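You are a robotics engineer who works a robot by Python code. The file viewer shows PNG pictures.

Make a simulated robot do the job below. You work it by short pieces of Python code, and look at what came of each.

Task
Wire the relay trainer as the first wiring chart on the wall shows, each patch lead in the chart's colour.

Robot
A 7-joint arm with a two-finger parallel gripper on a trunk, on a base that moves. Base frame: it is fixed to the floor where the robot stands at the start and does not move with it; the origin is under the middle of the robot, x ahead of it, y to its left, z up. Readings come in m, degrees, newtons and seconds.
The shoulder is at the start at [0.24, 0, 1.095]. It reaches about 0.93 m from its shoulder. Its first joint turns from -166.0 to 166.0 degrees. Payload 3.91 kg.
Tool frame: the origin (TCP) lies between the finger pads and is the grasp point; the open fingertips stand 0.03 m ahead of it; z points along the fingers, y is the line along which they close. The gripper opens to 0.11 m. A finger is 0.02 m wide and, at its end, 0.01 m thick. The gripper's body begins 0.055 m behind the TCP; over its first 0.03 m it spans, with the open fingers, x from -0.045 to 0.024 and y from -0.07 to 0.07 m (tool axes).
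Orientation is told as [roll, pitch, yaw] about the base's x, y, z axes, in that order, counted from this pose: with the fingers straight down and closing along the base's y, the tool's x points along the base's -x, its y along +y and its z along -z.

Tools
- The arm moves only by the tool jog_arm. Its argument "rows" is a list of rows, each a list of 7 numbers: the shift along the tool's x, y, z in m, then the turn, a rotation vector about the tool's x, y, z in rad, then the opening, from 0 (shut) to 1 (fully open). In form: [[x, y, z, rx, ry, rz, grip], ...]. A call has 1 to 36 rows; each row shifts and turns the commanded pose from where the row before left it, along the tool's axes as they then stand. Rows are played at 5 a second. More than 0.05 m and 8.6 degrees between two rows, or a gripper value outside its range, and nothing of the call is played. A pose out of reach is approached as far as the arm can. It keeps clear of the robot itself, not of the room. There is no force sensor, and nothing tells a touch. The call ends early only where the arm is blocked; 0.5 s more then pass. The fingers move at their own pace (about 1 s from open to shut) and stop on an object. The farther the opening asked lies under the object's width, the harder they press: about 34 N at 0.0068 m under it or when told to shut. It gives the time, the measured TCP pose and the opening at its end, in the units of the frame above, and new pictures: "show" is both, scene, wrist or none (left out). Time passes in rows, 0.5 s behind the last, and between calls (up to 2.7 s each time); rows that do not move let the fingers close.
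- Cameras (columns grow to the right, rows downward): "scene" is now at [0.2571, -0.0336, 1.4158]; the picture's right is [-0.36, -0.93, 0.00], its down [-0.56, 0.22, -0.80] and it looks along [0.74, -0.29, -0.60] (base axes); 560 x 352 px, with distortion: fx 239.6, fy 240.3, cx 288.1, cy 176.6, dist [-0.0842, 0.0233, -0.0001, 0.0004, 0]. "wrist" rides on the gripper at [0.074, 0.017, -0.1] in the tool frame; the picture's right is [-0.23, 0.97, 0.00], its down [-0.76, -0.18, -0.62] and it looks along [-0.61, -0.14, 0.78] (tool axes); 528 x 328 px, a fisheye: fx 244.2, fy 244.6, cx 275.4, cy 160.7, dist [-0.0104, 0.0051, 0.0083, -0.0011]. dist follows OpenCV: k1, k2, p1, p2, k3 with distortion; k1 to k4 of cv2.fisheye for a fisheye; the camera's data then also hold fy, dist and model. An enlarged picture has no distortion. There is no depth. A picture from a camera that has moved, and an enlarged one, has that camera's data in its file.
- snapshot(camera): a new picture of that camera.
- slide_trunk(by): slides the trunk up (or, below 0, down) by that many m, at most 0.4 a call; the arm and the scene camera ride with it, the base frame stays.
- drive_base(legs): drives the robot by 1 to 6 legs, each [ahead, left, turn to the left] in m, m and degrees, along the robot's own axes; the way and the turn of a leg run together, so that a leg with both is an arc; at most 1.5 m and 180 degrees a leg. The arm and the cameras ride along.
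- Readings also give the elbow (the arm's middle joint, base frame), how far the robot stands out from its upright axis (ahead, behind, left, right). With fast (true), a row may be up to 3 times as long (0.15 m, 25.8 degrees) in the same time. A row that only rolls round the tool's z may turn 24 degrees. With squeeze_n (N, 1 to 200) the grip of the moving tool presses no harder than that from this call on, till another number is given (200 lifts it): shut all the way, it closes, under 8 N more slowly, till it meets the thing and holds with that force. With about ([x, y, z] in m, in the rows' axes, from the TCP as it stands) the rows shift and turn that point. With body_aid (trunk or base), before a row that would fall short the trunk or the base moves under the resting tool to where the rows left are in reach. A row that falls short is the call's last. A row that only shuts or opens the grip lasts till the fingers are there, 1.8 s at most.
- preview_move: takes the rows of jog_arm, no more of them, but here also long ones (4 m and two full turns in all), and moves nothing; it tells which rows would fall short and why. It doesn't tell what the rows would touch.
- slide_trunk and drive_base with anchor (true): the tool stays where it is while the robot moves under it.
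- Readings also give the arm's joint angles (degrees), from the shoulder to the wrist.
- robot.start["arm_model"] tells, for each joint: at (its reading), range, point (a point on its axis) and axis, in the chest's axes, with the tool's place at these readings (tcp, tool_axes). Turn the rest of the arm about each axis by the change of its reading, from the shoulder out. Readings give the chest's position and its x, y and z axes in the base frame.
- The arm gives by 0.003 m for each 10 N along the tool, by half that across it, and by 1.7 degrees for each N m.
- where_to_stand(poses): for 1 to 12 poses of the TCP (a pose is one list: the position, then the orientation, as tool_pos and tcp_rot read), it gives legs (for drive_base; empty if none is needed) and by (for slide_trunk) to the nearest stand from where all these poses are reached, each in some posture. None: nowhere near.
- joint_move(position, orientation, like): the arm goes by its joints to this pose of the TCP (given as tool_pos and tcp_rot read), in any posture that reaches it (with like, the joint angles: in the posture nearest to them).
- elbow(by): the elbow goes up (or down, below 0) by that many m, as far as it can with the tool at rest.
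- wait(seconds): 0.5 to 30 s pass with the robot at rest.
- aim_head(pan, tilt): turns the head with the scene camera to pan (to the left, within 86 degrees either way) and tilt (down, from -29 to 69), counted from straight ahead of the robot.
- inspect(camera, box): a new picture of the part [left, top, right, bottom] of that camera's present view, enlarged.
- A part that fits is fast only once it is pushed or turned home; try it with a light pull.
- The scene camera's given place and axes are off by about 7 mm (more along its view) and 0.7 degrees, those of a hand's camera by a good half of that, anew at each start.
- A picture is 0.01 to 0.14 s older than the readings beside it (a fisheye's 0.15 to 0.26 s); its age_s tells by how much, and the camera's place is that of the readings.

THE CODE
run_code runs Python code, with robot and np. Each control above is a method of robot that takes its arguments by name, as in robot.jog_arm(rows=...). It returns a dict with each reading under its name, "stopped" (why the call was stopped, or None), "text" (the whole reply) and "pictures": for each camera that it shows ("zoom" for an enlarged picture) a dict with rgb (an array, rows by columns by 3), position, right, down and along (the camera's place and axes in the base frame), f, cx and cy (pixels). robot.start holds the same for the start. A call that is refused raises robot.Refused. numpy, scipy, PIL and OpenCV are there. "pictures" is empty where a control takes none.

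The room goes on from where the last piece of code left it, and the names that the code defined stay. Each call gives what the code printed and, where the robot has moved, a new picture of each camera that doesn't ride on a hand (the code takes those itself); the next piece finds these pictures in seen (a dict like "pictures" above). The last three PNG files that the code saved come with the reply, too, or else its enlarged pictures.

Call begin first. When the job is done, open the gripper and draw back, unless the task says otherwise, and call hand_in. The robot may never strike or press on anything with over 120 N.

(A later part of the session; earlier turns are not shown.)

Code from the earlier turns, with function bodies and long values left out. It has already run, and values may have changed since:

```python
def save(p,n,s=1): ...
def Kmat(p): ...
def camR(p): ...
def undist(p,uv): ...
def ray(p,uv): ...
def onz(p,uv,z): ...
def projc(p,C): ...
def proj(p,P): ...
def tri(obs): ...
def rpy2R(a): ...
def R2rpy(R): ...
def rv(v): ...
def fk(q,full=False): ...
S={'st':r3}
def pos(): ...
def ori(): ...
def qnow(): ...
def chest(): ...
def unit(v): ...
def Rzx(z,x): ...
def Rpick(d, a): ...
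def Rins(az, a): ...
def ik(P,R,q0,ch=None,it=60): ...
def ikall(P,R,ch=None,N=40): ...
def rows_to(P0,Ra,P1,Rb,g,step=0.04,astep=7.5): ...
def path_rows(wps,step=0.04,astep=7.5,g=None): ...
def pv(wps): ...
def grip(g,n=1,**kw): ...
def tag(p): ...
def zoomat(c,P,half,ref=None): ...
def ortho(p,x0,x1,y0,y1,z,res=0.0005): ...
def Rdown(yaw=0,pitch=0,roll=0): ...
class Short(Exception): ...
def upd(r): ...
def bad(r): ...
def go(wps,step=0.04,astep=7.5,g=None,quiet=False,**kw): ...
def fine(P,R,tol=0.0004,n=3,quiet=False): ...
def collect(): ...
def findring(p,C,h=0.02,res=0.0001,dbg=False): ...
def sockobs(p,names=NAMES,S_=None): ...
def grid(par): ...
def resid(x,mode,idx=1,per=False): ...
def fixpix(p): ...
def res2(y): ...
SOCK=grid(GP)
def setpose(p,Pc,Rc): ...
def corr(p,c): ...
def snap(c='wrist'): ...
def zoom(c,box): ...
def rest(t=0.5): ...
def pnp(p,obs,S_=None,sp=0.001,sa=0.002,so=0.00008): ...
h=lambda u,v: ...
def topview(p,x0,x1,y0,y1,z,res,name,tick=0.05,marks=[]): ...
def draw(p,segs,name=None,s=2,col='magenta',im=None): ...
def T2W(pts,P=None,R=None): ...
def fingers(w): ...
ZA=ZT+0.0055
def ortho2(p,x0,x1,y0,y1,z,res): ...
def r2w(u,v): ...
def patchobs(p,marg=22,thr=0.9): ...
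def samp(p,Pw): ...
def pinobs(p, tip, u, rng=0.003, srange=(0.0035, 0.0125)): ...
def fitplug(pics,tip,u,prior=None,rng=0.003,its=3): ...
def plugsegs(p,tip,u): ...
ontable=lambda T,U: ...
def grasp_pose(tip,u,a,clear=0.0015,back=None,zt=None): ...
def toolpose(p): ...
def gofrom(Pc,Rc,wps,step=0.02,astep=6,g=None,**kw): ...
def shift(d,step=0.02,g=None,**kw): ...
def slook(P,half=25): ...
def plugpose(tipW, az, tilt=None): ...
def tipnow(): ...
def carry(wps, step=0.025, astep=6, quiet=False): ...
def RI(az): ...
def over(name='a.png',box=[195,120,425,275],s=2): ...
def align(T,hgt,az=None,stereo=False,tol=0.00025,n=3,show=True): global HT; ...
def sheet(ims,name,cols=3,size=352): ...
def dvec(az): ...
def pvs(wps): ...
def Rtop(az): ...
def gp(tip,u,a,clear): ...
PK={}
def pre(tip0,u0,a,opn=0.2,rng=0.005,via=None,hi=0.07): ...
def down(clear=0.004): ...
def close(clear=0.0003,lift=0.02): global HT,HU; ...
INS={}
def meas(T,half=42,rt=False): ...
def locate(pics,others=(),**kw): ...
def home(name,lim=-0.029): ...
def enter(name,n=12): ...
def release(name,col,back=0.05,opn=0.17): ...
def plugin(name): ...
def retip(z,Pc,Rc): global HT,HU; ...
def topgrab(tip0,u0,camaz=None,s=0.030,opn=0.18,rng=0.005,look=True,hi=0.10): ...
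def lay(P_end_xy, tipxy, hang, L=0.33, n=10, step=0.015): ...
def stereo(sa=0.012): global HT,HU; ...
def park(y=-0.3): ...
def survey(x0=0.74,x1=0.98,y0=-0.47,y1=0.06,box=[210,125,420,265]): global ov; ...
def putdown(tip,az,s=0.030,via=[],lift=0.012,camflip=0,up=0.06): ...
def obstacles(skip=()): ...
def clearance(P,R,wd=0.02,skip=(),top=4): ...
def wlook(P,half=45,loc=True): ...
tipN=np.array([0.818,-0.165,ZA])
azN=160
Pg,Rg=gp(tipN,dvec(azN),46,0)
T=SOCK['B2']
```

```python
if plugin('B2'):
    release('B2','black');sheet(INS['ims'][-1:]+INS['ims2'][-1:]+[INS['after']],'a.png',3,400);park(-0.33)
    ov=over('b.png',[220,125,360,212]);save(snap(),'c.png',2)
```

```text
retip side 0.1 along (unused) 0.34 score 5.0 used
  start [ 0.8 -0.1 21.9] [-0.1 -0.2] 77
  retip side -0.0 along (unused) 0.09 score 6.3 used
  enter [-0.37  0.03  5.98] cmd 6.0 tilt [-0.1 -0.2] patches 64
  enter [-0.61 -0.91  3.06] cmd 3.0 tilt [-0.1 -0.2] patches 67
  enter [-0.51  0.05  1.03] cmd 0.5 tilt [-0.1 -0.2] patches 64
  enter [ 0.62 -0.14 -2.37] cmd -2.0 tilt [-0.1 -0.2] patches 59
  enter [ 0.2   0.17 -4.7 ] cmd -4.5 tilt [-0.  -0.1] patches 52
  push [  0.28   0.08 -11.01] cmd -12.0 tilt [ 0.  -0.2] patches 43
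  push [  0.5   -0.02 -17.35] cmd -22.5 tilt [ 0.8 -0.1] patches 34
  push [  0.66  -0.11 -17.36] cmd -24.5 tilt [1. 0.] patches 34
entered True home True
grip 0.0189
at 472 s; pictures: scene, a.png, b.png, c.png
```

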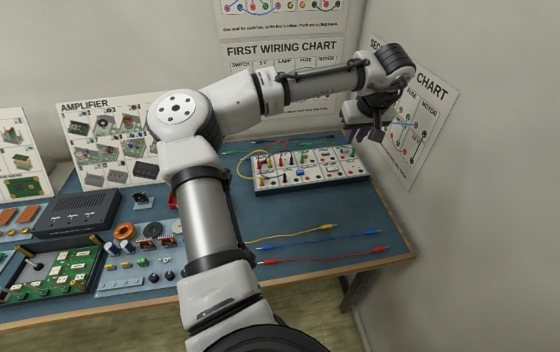

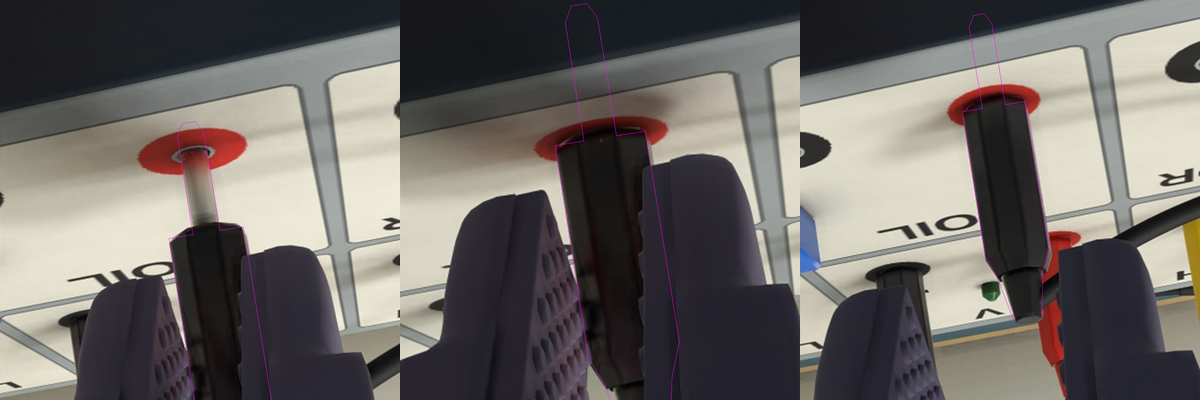

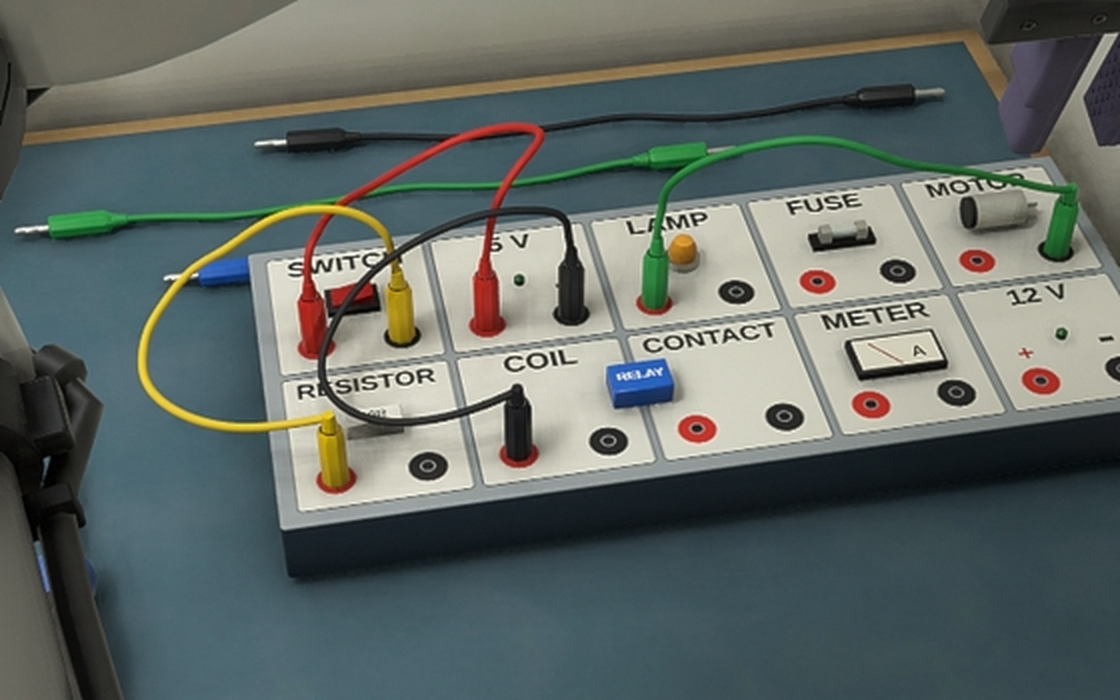

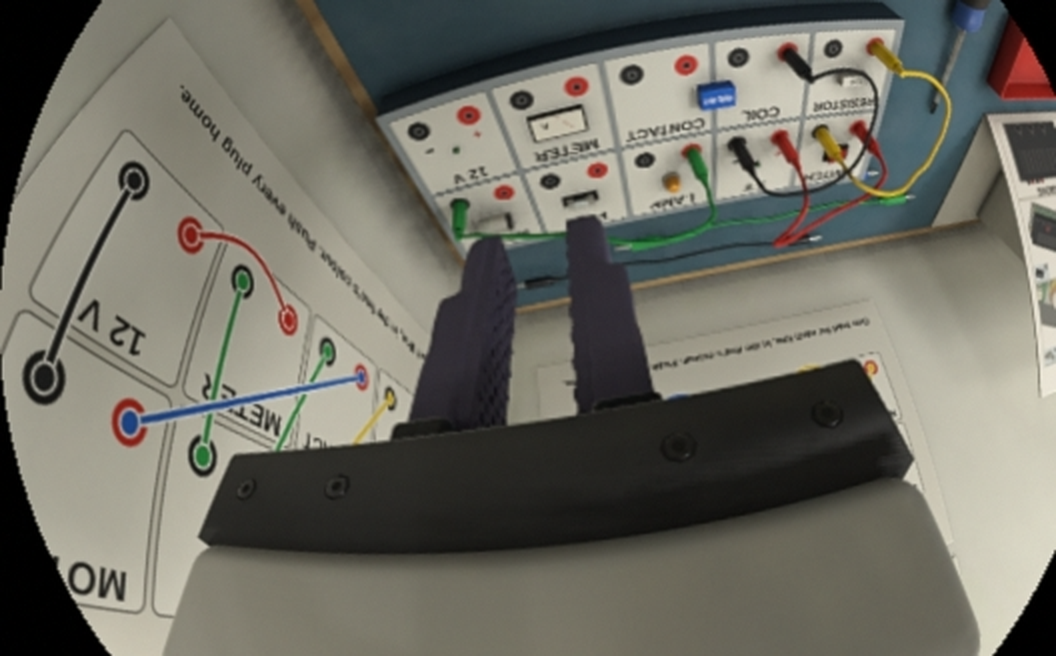

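```python
pre([0.7945,-0.286],dvec(273),35,opn=0.19,via=[([0.81,-0.24,0.98],Rpick(dvec(250),60))]);down()
sheet([PK['im'],PK['im2']],'a.png',2,600);save(PK['w'],'b.png',2)
```

```text
at [ 0.7875 -0.2348  0.8533] err mm [-4.3 -0.5 -2.7] deg [ 0.  -0.1  0.2] w 0.0205 q [ -68   63   98  127  -92  -52 -144] elb [0.57 0.22 0.93]
plug [ 0.7941 -0.2857  0.8081] az -88.2 score 6.2
plug moved mm [-0.  -0.1  0. ] az -88.2 score 6.2 corner mm cam 4.2 tcp 2.4 in tool [0.0099 0.0015 0.0562] [ 0.5735 -0.0014  0.8192]
at 480 s; pictures: scene, a.png, b.png
```

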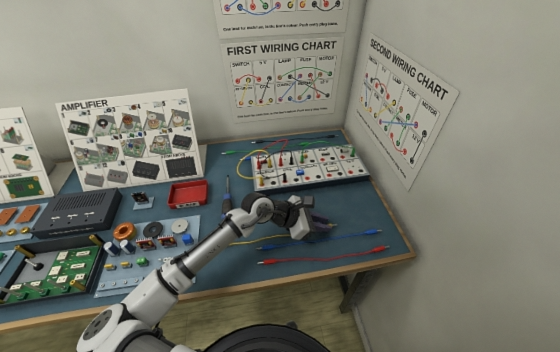

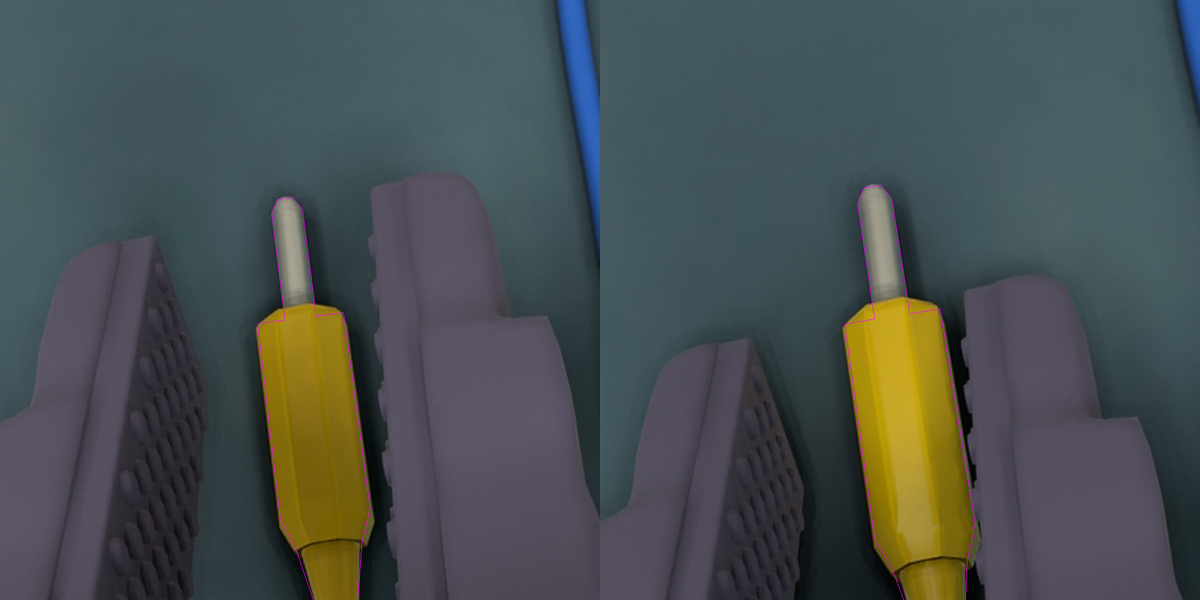

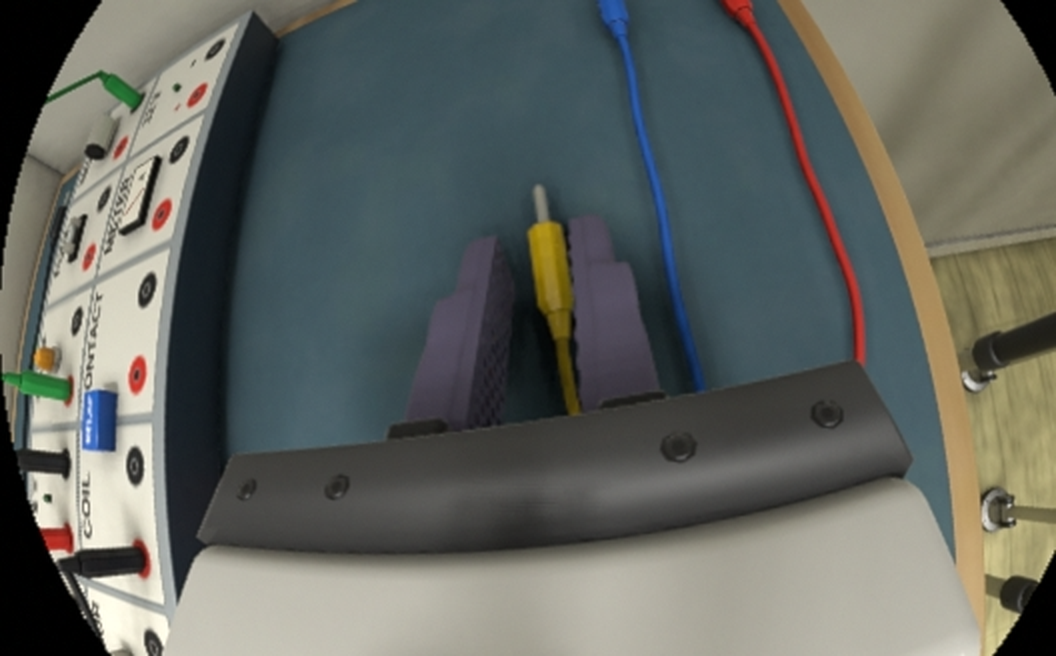

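```python
def elbowup(zmin=1.08):
    z=S['st']['elbow'][2]
    if z<zmin-0.02:
        r=upd(robot.elbow(by=float(zmin-z)));print('elbow',np.round(r['elbow'],2),'q',np.round(r['joint angles']).astype(int))
close();stereo()
sheet([PK['im3'],PK['im4'],PK['im5']],'c.png',3,400)
carry([([0.84,-0.33,0.835],None)],step=0.012);elbowup()
carry([([0.87,-0.385,0.835],None)],step=0.012)
T=SOCK['B1'];print(clearance(*plugpose(T-[0,0,0.017],183)))
carry([([0.86,-0.27,0.86],None),([0.89,-0.17,0.868],RI(185)),([0.92,-0.119,0.865],RI(183)),(T+[0,0,0.022],None)],step=0.015);rest()
over('a.png',[200,140,400,265]);save(snap(),'b.png',2)
```

```text
grip 0.0138
grip 0.0099
held (bench) [ 0.0128 -0.0002  0.0532] [ 0.5675 -0.002   0.8234] angle 34.6
held (stereo) [ 0.0128 -0.0002  0.0531] [ 0.5694 -0.0035  0.8221] max res 1.4 scores [4.8, 4.6] patches 57 used
tip [ 0.8397 -0.3302  0.837 ] w 0.0099 q [ -55   63   93  117  -94  -52 -144] elb [0.63 0.18 0.93]
elbow [0.67 0.2  1.08] q [ -50   90  108  117 -121  -26 -132]
tip [ 0.8686 -0.3839  0.8337] w 0.0099 q [ -40   89  107  109 -120  -24 -135] elb [0.71 0.15 1.07]
[(3.3, 'trainer', 'fingerB'), (8.0, 'B2', 'fB2'), (9.1, 'B0', 'fA2'), (15.5, 'res', 'fingerA')]
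tip [ 0.9662 -0.1201  0.8598] w 0.0099 q [-49 104 100 120 -61 -67 -84] elb [0.67 0.18 1.17]
at 496 s; pictures: scene, c.png, a.png, b.png
```

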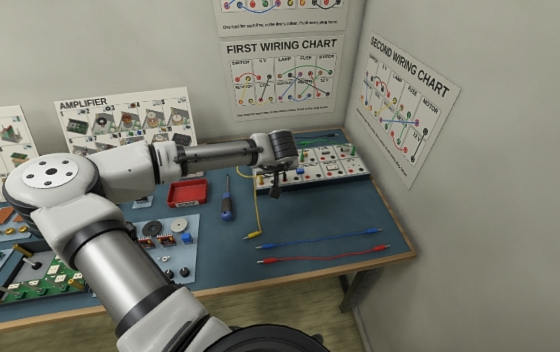

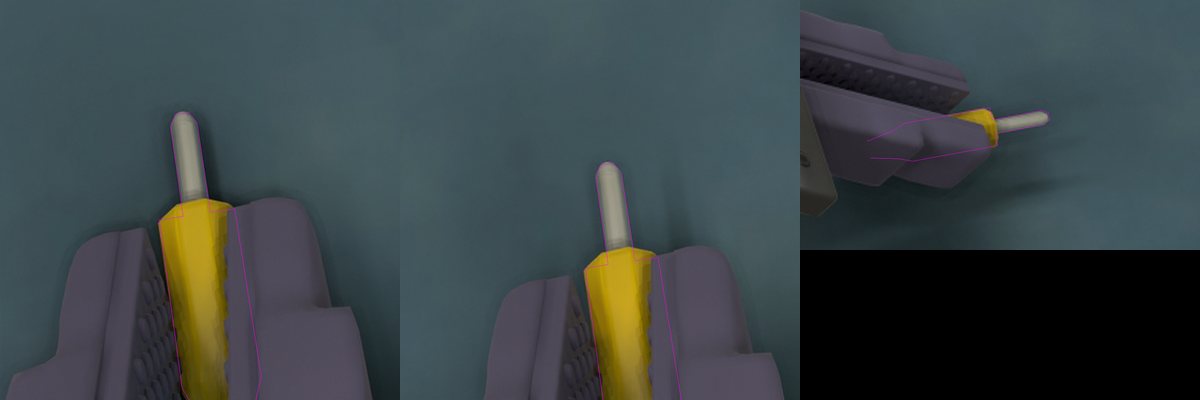

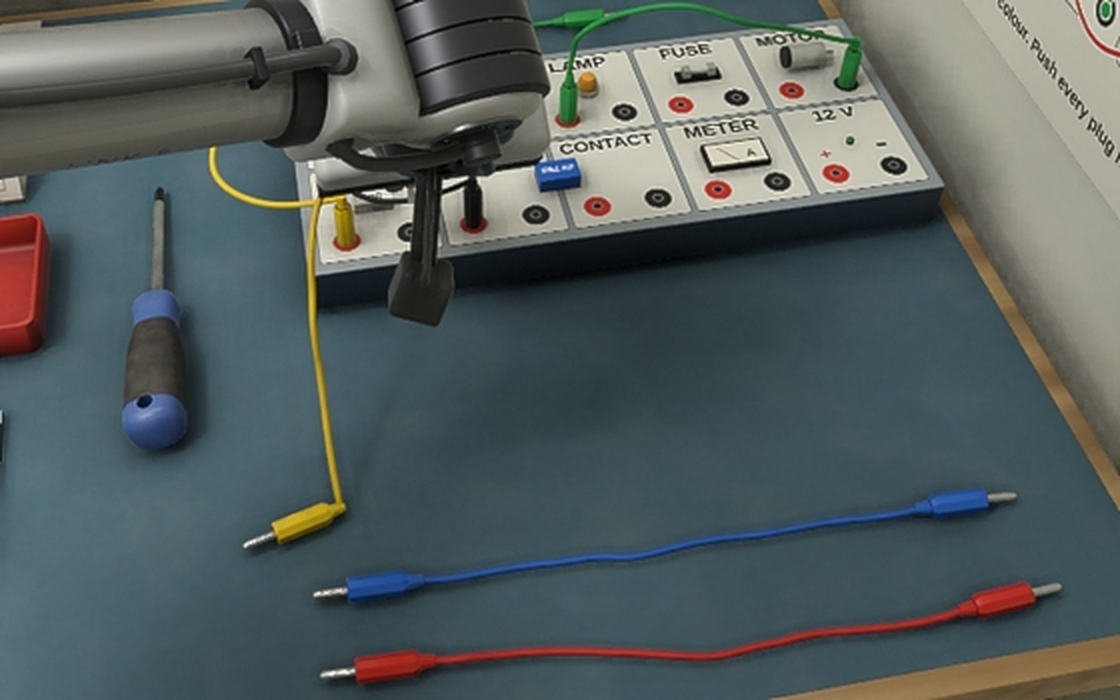

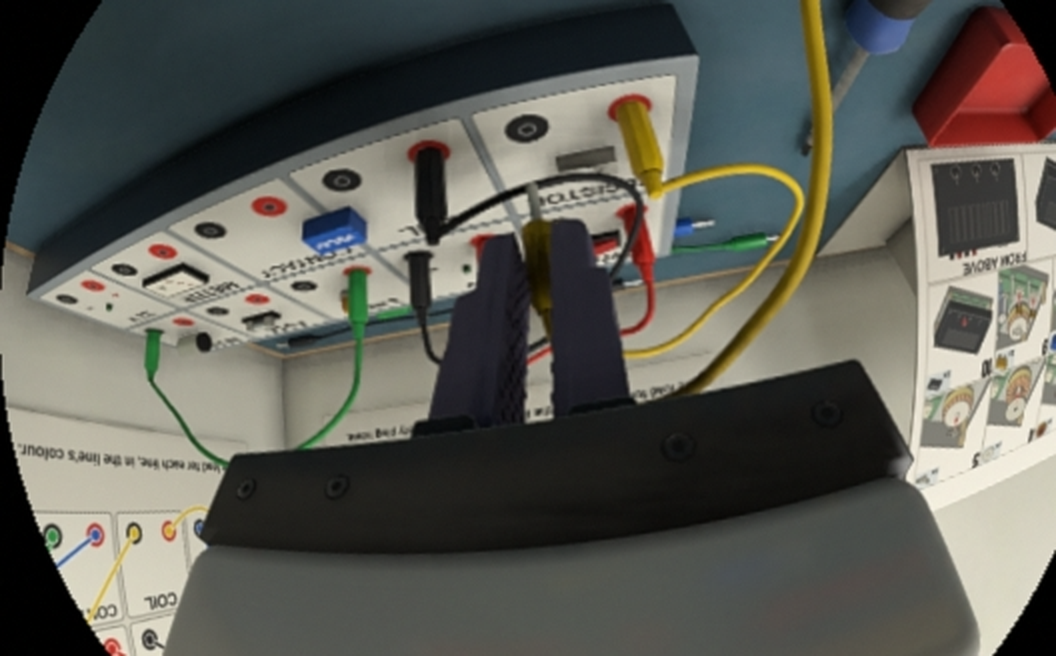

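```python
w,z=wlook(T+[0,0,0.02],60);zprev=ov
def curvetri(p1,c1,p2,c2):
    c2=np.array(c2,float);t=np.linspace(0,len(c2)-1,300);d2=np.c_[np.interp(t,range(len(c2)),c2[:,0]),np.interp(t,range(len(c2)),c2[:,1])]
    out=[]
    for a in c1:
        r_=[tri([(p1,a),(p2,b)]) for b in d2[::2]];i=np.argmin([x[1].sum() for x in r_]);out.append(np.r_[r_[i][0],r_[i][1].sum()])
    return np.array(out)
X=curvetri(zprev,[h(*a) for a in [(500,402),(460,415),(420,423),(380,421),(345,406),(325,375)]],w,[h(*a) for a in [(437,232),(470,207),(500,192),(530,182),(560,178),(595,178),(625,186),(640,205),(636,240),(615,272)]])
print((X-np.r_[T,0])*1000)
save(z,'a.png',2)
```

```text
[[  0.4105 -30.7527  31.7439   0.143 ]
 [  5.9574 -15.0266  21.4608   0.0417]
 [  5.7307   1.5349  20.0071   0.0723]
 [  9.4092  17.4334  20.3012   0.0686]
 [ -3.0526  31.1273  43.7936   0.0927]
 [ 38.2015  36.9838  22.1063   0.0194]]
at 497 s; pictures: scene, a.png
```

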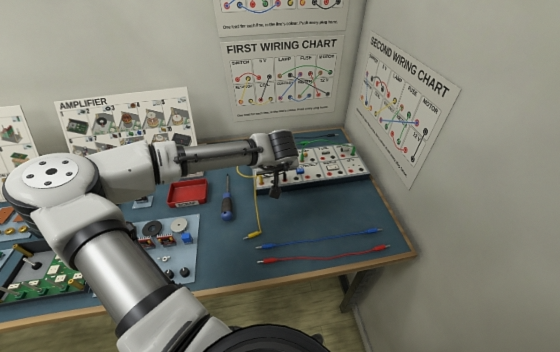

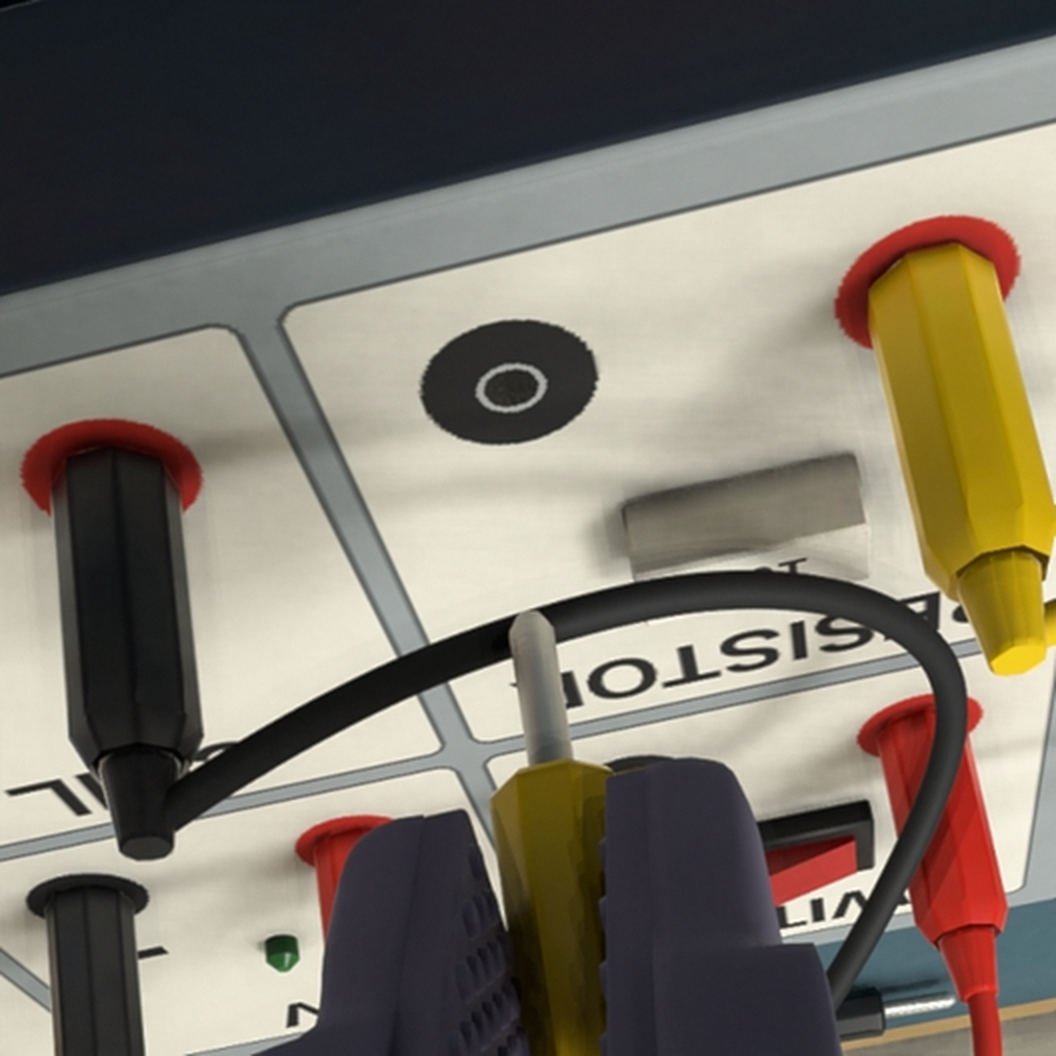

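```python
carry([(T+[-0.014,0,0.022],None),(T+[-0.014,0,0.005],None),(T+[0.012,0,0.005],None),(T+[0,0,0.005],None)],step=0.005)
e,uu,Pc,Rc,n_=meas(T,60);print(e*1000);INS['im'].save('b.png')
ok=enter('B1');sheet(INS['ims'][-3:],'a.png',3,450)
```

```text
tip [ 0.9681 -0.1191  0.8428] w 0.0099 q [-48 102 102 119 -58 -66 -85] elb [0.67 0.18 1.16]
[ 4.289  -0.0169  5.3555]
  retip side 0.15 along (unused) 0.24 score 6.1 used
  enter [ 4.23 -0.17  5.35] cmd 5.3 tilt [0.2 0.3] patches 63
  enter [-0.66 -0.52  2.87] cmd 3.0 tilt [0.2 0.2] patches 55
  enter [-0.55  0.44  0.83] cmd 0.5 tilt [0.2 0.2] patches 55
  enter [ 0.43  0.19 -2.18] cmd -2.0 tilt [0.2 0.3] patches 61
  enter [ 0.22 -0.13 -3.86] cmd -4.5 tilt [0.5 0.4] patches 57
at 506 s; pictures: scene, b.png, a.png
```

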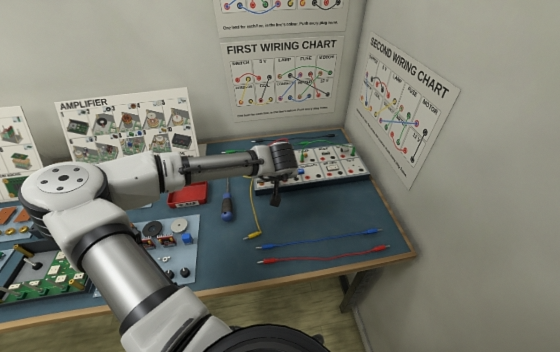

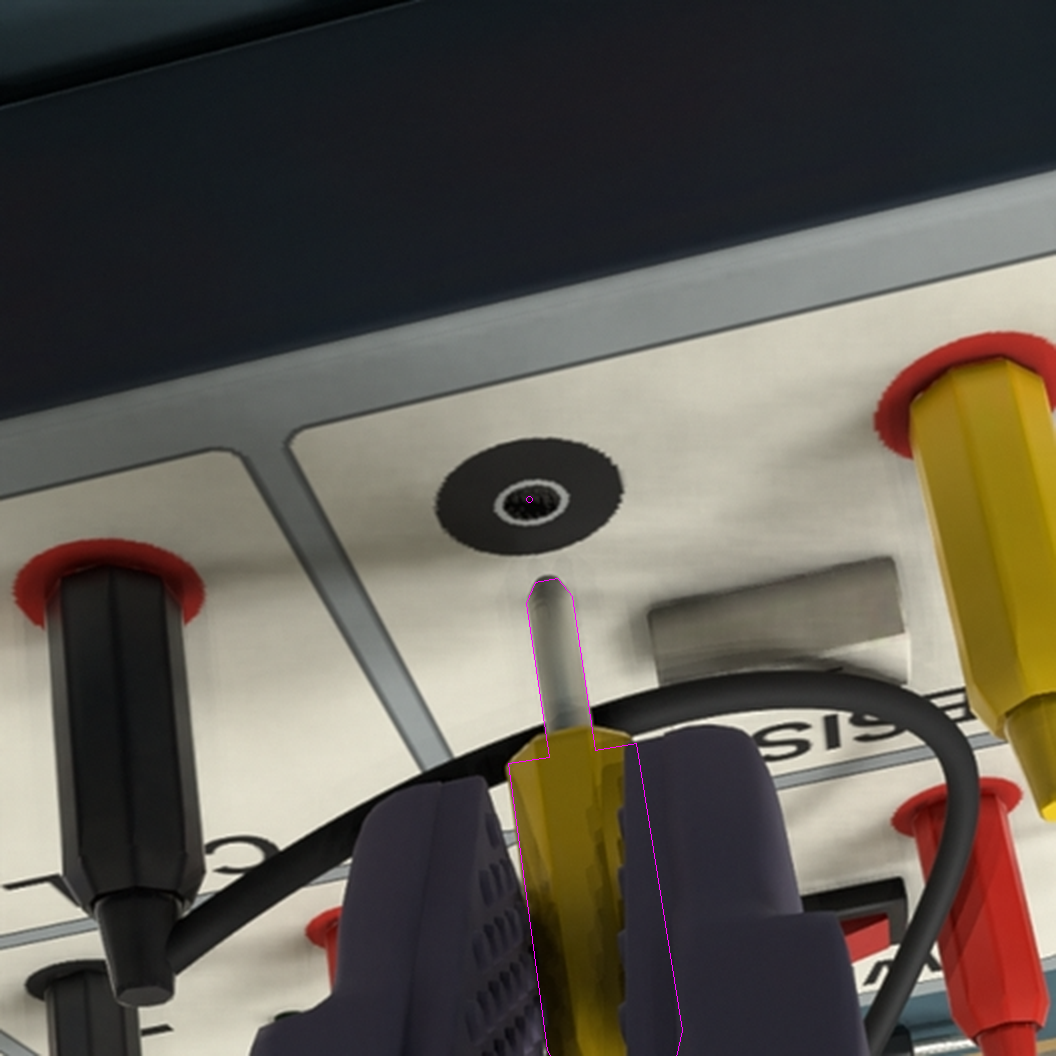

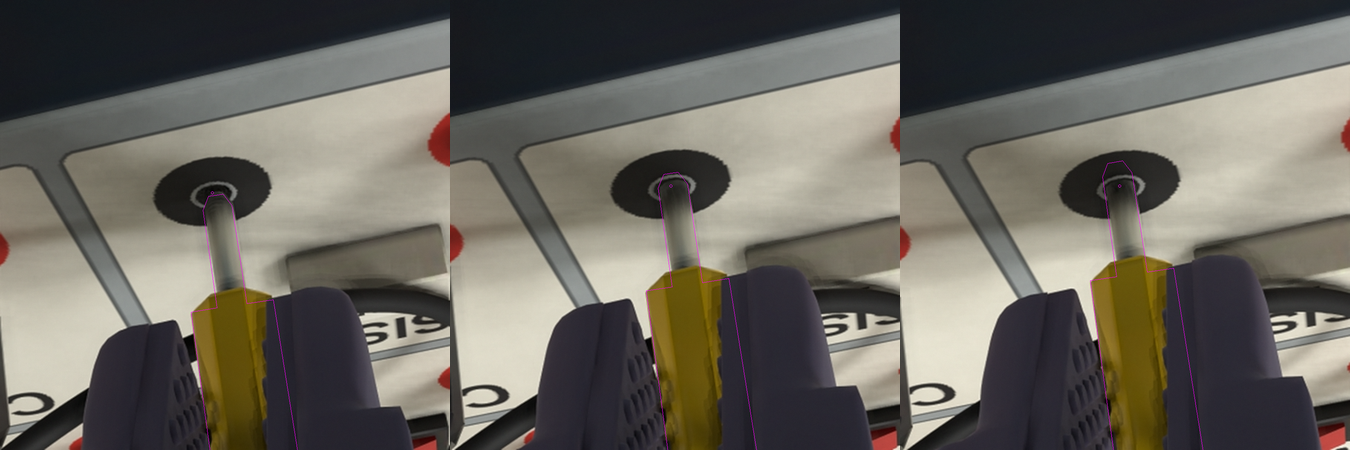

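```python
if home('B1'):
    release('B1','yellow');sheet(INS['ims'][-1:]+INS['ims2'][-1:]+[INS['after']],'a.png',3,400);park(-0.33);survey()
else: sheet(INS['ims2'],'a.png',3,400)
```

```text
push [  0.27  -0.11 -10.46] cmd -12.0 tilt [0.6 0.2] patches 47
  push [  0.42  -0.18 -17.28] cmd -22.5 tilt [0.8 0.1] patches 42
  push [  0.36  -0.1  -17.24] cmd -24.5 tilt [1.1 0.2] patches 39
grip 0.0188
at 517 s; pictures: scene, a.png, b.png, c.png
```

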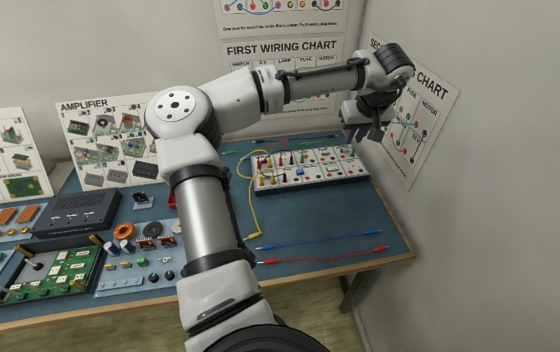

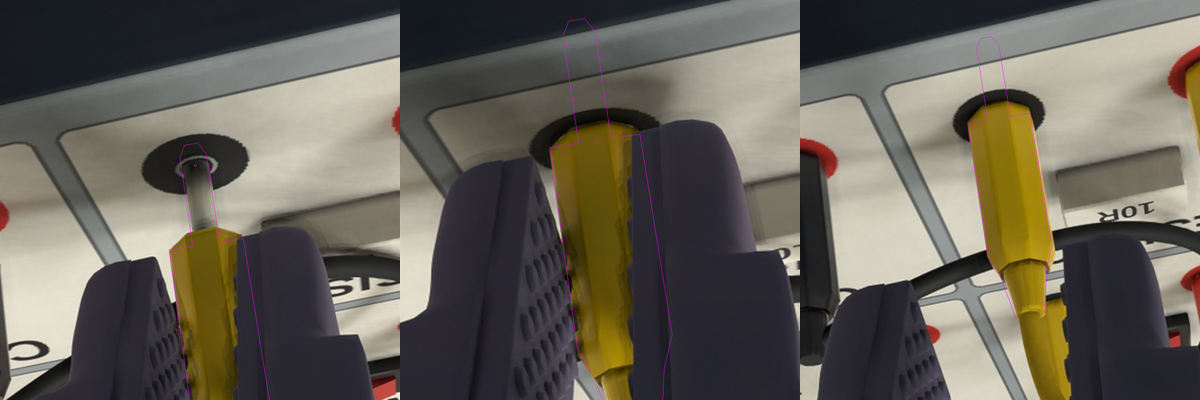

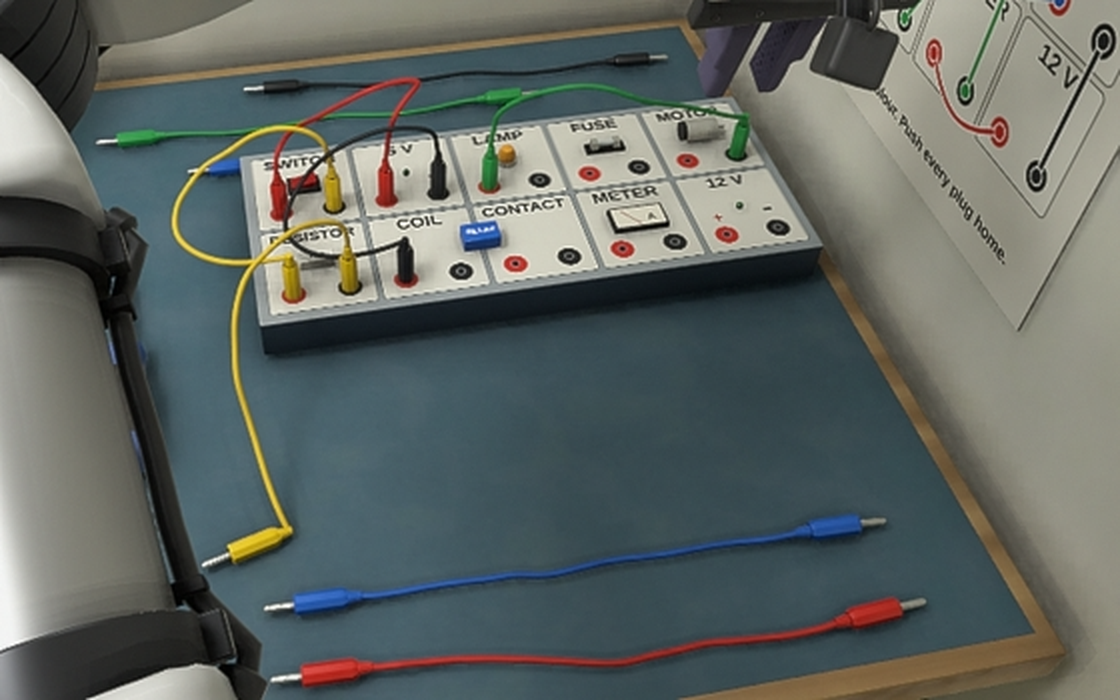

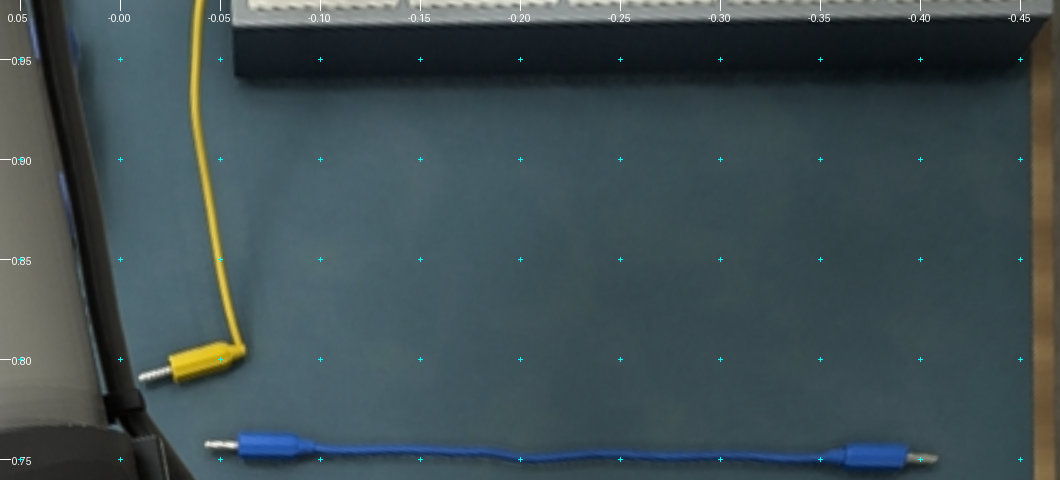

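```python
tip0=np.array([0.791,-0.0095,ZA]);Pg,Rg=gp(tip0,dvec(104),42,0)
print(clearance(Pg,Rg),pvs([(Pg+[0,0,0.14],Rg),(Pg,Rg)]))
pre(tip0,dvec(104),42,opn=0.19,via=[(Pg+[0,0,0.14],Rg)]);down()
sheet([PK['im'],PK['im2']],'a.png',2,600);save(PK['w'],'b.png',2)
```

```text
[(63.2, 'screwdriver', 'fingerA'), (64.6, 'trainer', 'body'), (75.9, 'B1', 'body'), (77.2, 'B2', 'wrist')] ok
at [ 0.803  -0.0595  0.8575] err mm [-0.2 -1.  -0.6] deg [-0.   0.1 -0. ] w 0.021 q [ -29  106  118  112  -97 -106   -1] elb [0.73 0.08 1.18]
plug [ 0.7903 -0.0089  0.8081] az 105.7 score 5.4
plug moved mm [ 0.4 -1.6  0. ] az 105.7 score 5.4 corner mm cam 2.9 tcp 2.2 in tool [0.015  0.0018 0.0537] [ 0.6715 -0.0047  0.741 ]
at 525 s; pictures: scene, a.png, b.png
```

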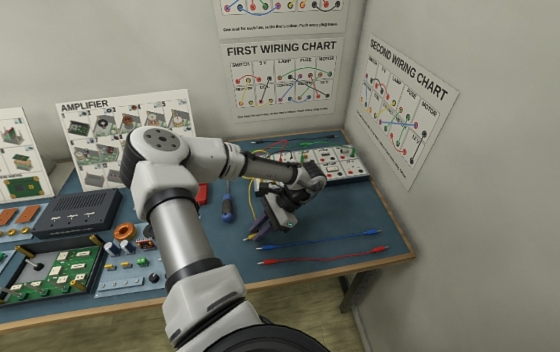

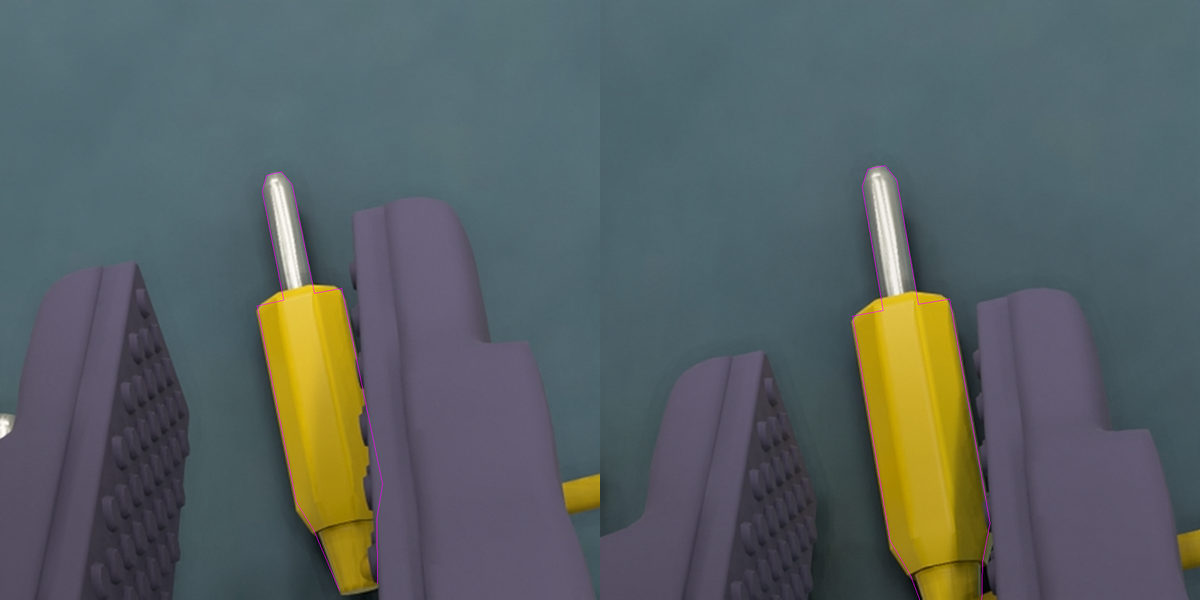

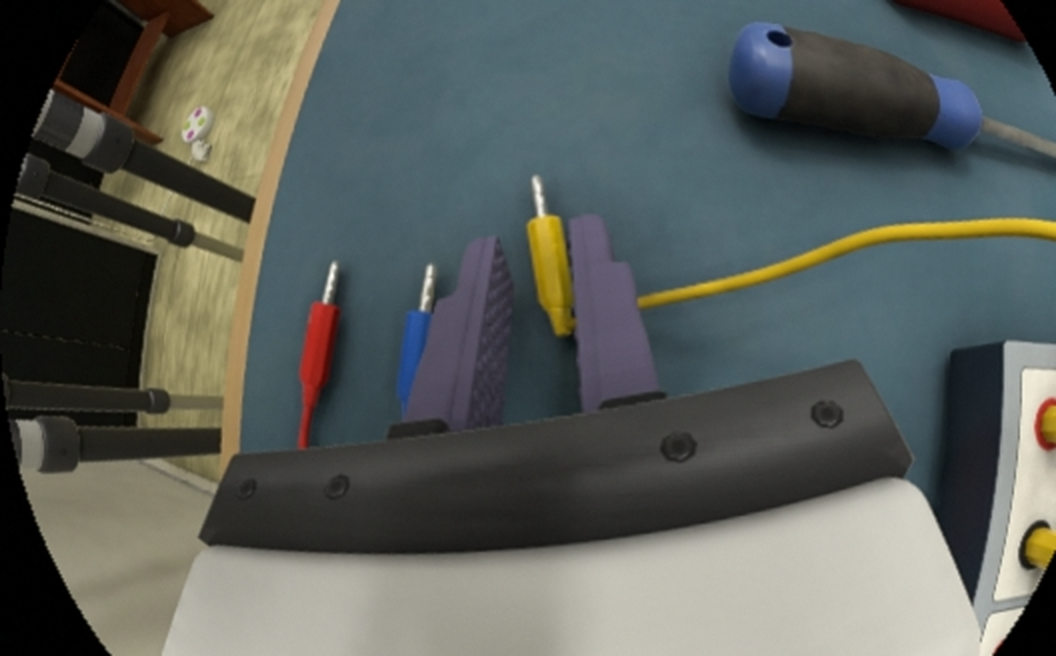

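```python
close(lift=0.03);stereo()
sheet([PK['im3'],PK['im4'],PK['im5']],'c.png',3,400)
T=SOCK['B3'];print(clearance(*plugpose(T-[0,0,0.017],183)))
carry([([0.83,-0.06,0.875],None),([0.89,-0.15,0.88],RI(185)),([0.925,-0.195,0.865],RI(183)),(T+[0,0,0.022],None)],step=0.015);rest()
over('a.png',[200,140,400,265]);save(snap(),'b.png',2)
```

```text
grip 0.0135
grip 0.0096
held (bench) [ 0.0169 -0.0001  0.0531] [ 0.6689 -0.0054  0.7434] angle 42.0
held (stereo) [ 0.0167 -0.0002  0.0535] [ 0.6705 -0.0052  0.7419] max res 1.2 scores [3.4, 3.4] patches 11 used
[(4.5, 'trainer', 'fingerB'), (11.4, 'B2', 'fA2'), (11.8, 'relay', 'fingerB'), (45.2, 'B1', 'fA2')]
tip [ 0.9677 -0.1937  0.8594] w 0.0096 q [-39  97  99 120 -49 -77 -93] elb [0.71 0.14 1.13]
at 537 s; pictures: scene, c.png, a.png, b.png
```

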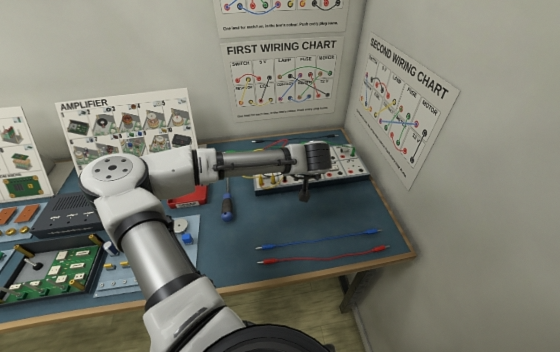

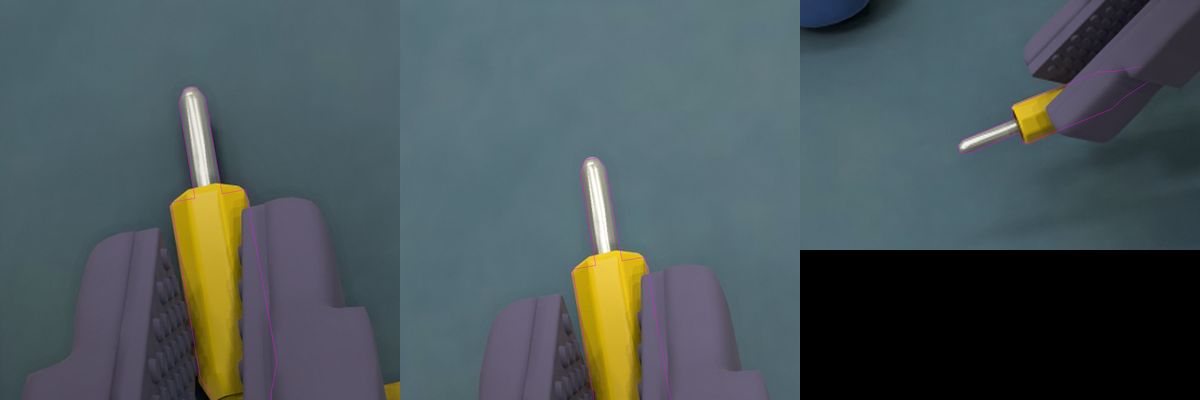

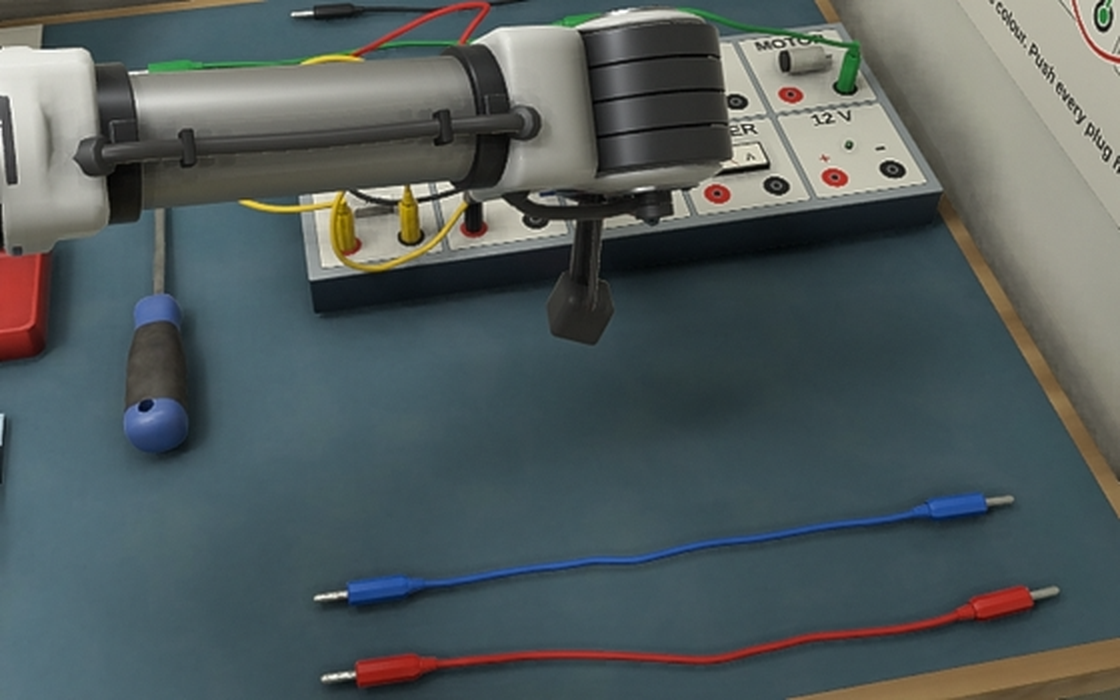

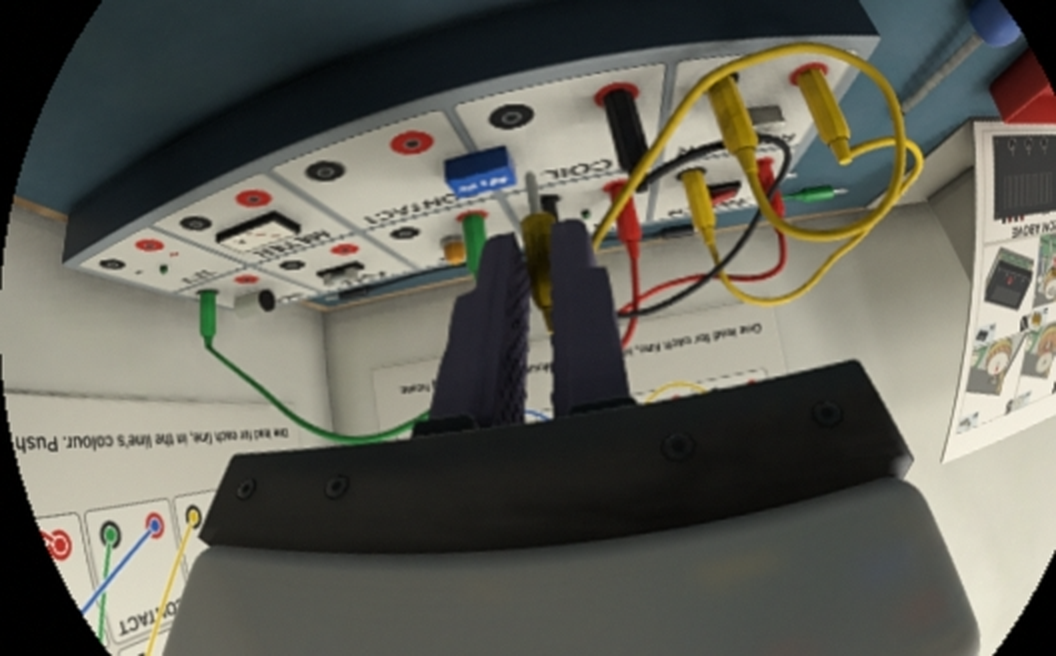

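```python
if plugin('B3'):
    release('B3','yellow');sheet(INS['ims'][-1:]+INS['ims2'][-1:]+[INS['after']],'a.png',3,400);park(-0.33)
    ov=over('b.png',[210,120,390,232]);save(snap(),'c.png',2)
```

```text
retip side -0.2 along (unused) 0.16 score 5.4 used
  start [ 2.2  2.8 22.7] [-0.1 -0.2] 38
  retip side 0.6 along (unused) 0.51 score 4.3 used
  enter [ 0.16 -1.77  4.56] cmd 4.6 tilt [-0.1 -0.2] patches 31
  enter [-0.42 -0.43  2.63] cmd 3.0 tilt [-0.1 -0.2] patches 52
  enter [-0.49 -0.47  0.55] cmd 0.5 tilt [-0.1 -0.2] patches 47
  enter [-0.17 -0.48 -2.48] cmd -2.0 tilt [-0.1 -0.2] patches 26
  enter [ 0.11 -0.52 -4.25] cmd -4.5 tilt [-0.  -0.1] patches 36
  push [  0.09  -0.42 -10.26] cmd -12.0 tilt [ 0.1 -0.4] patches 40
  push [  0.15  -0.47 -17.21] cmd -22.5 tilt [ 1.1 -0.2] patches 36
  push [  0.31  -0.41 -17.19] cmd -24.5 tilt [ 1.4 -0.2] patches 36
entered True home True
grip 0.0187
at 556 s; pictures: scene, a.png, b.png, c.png
```

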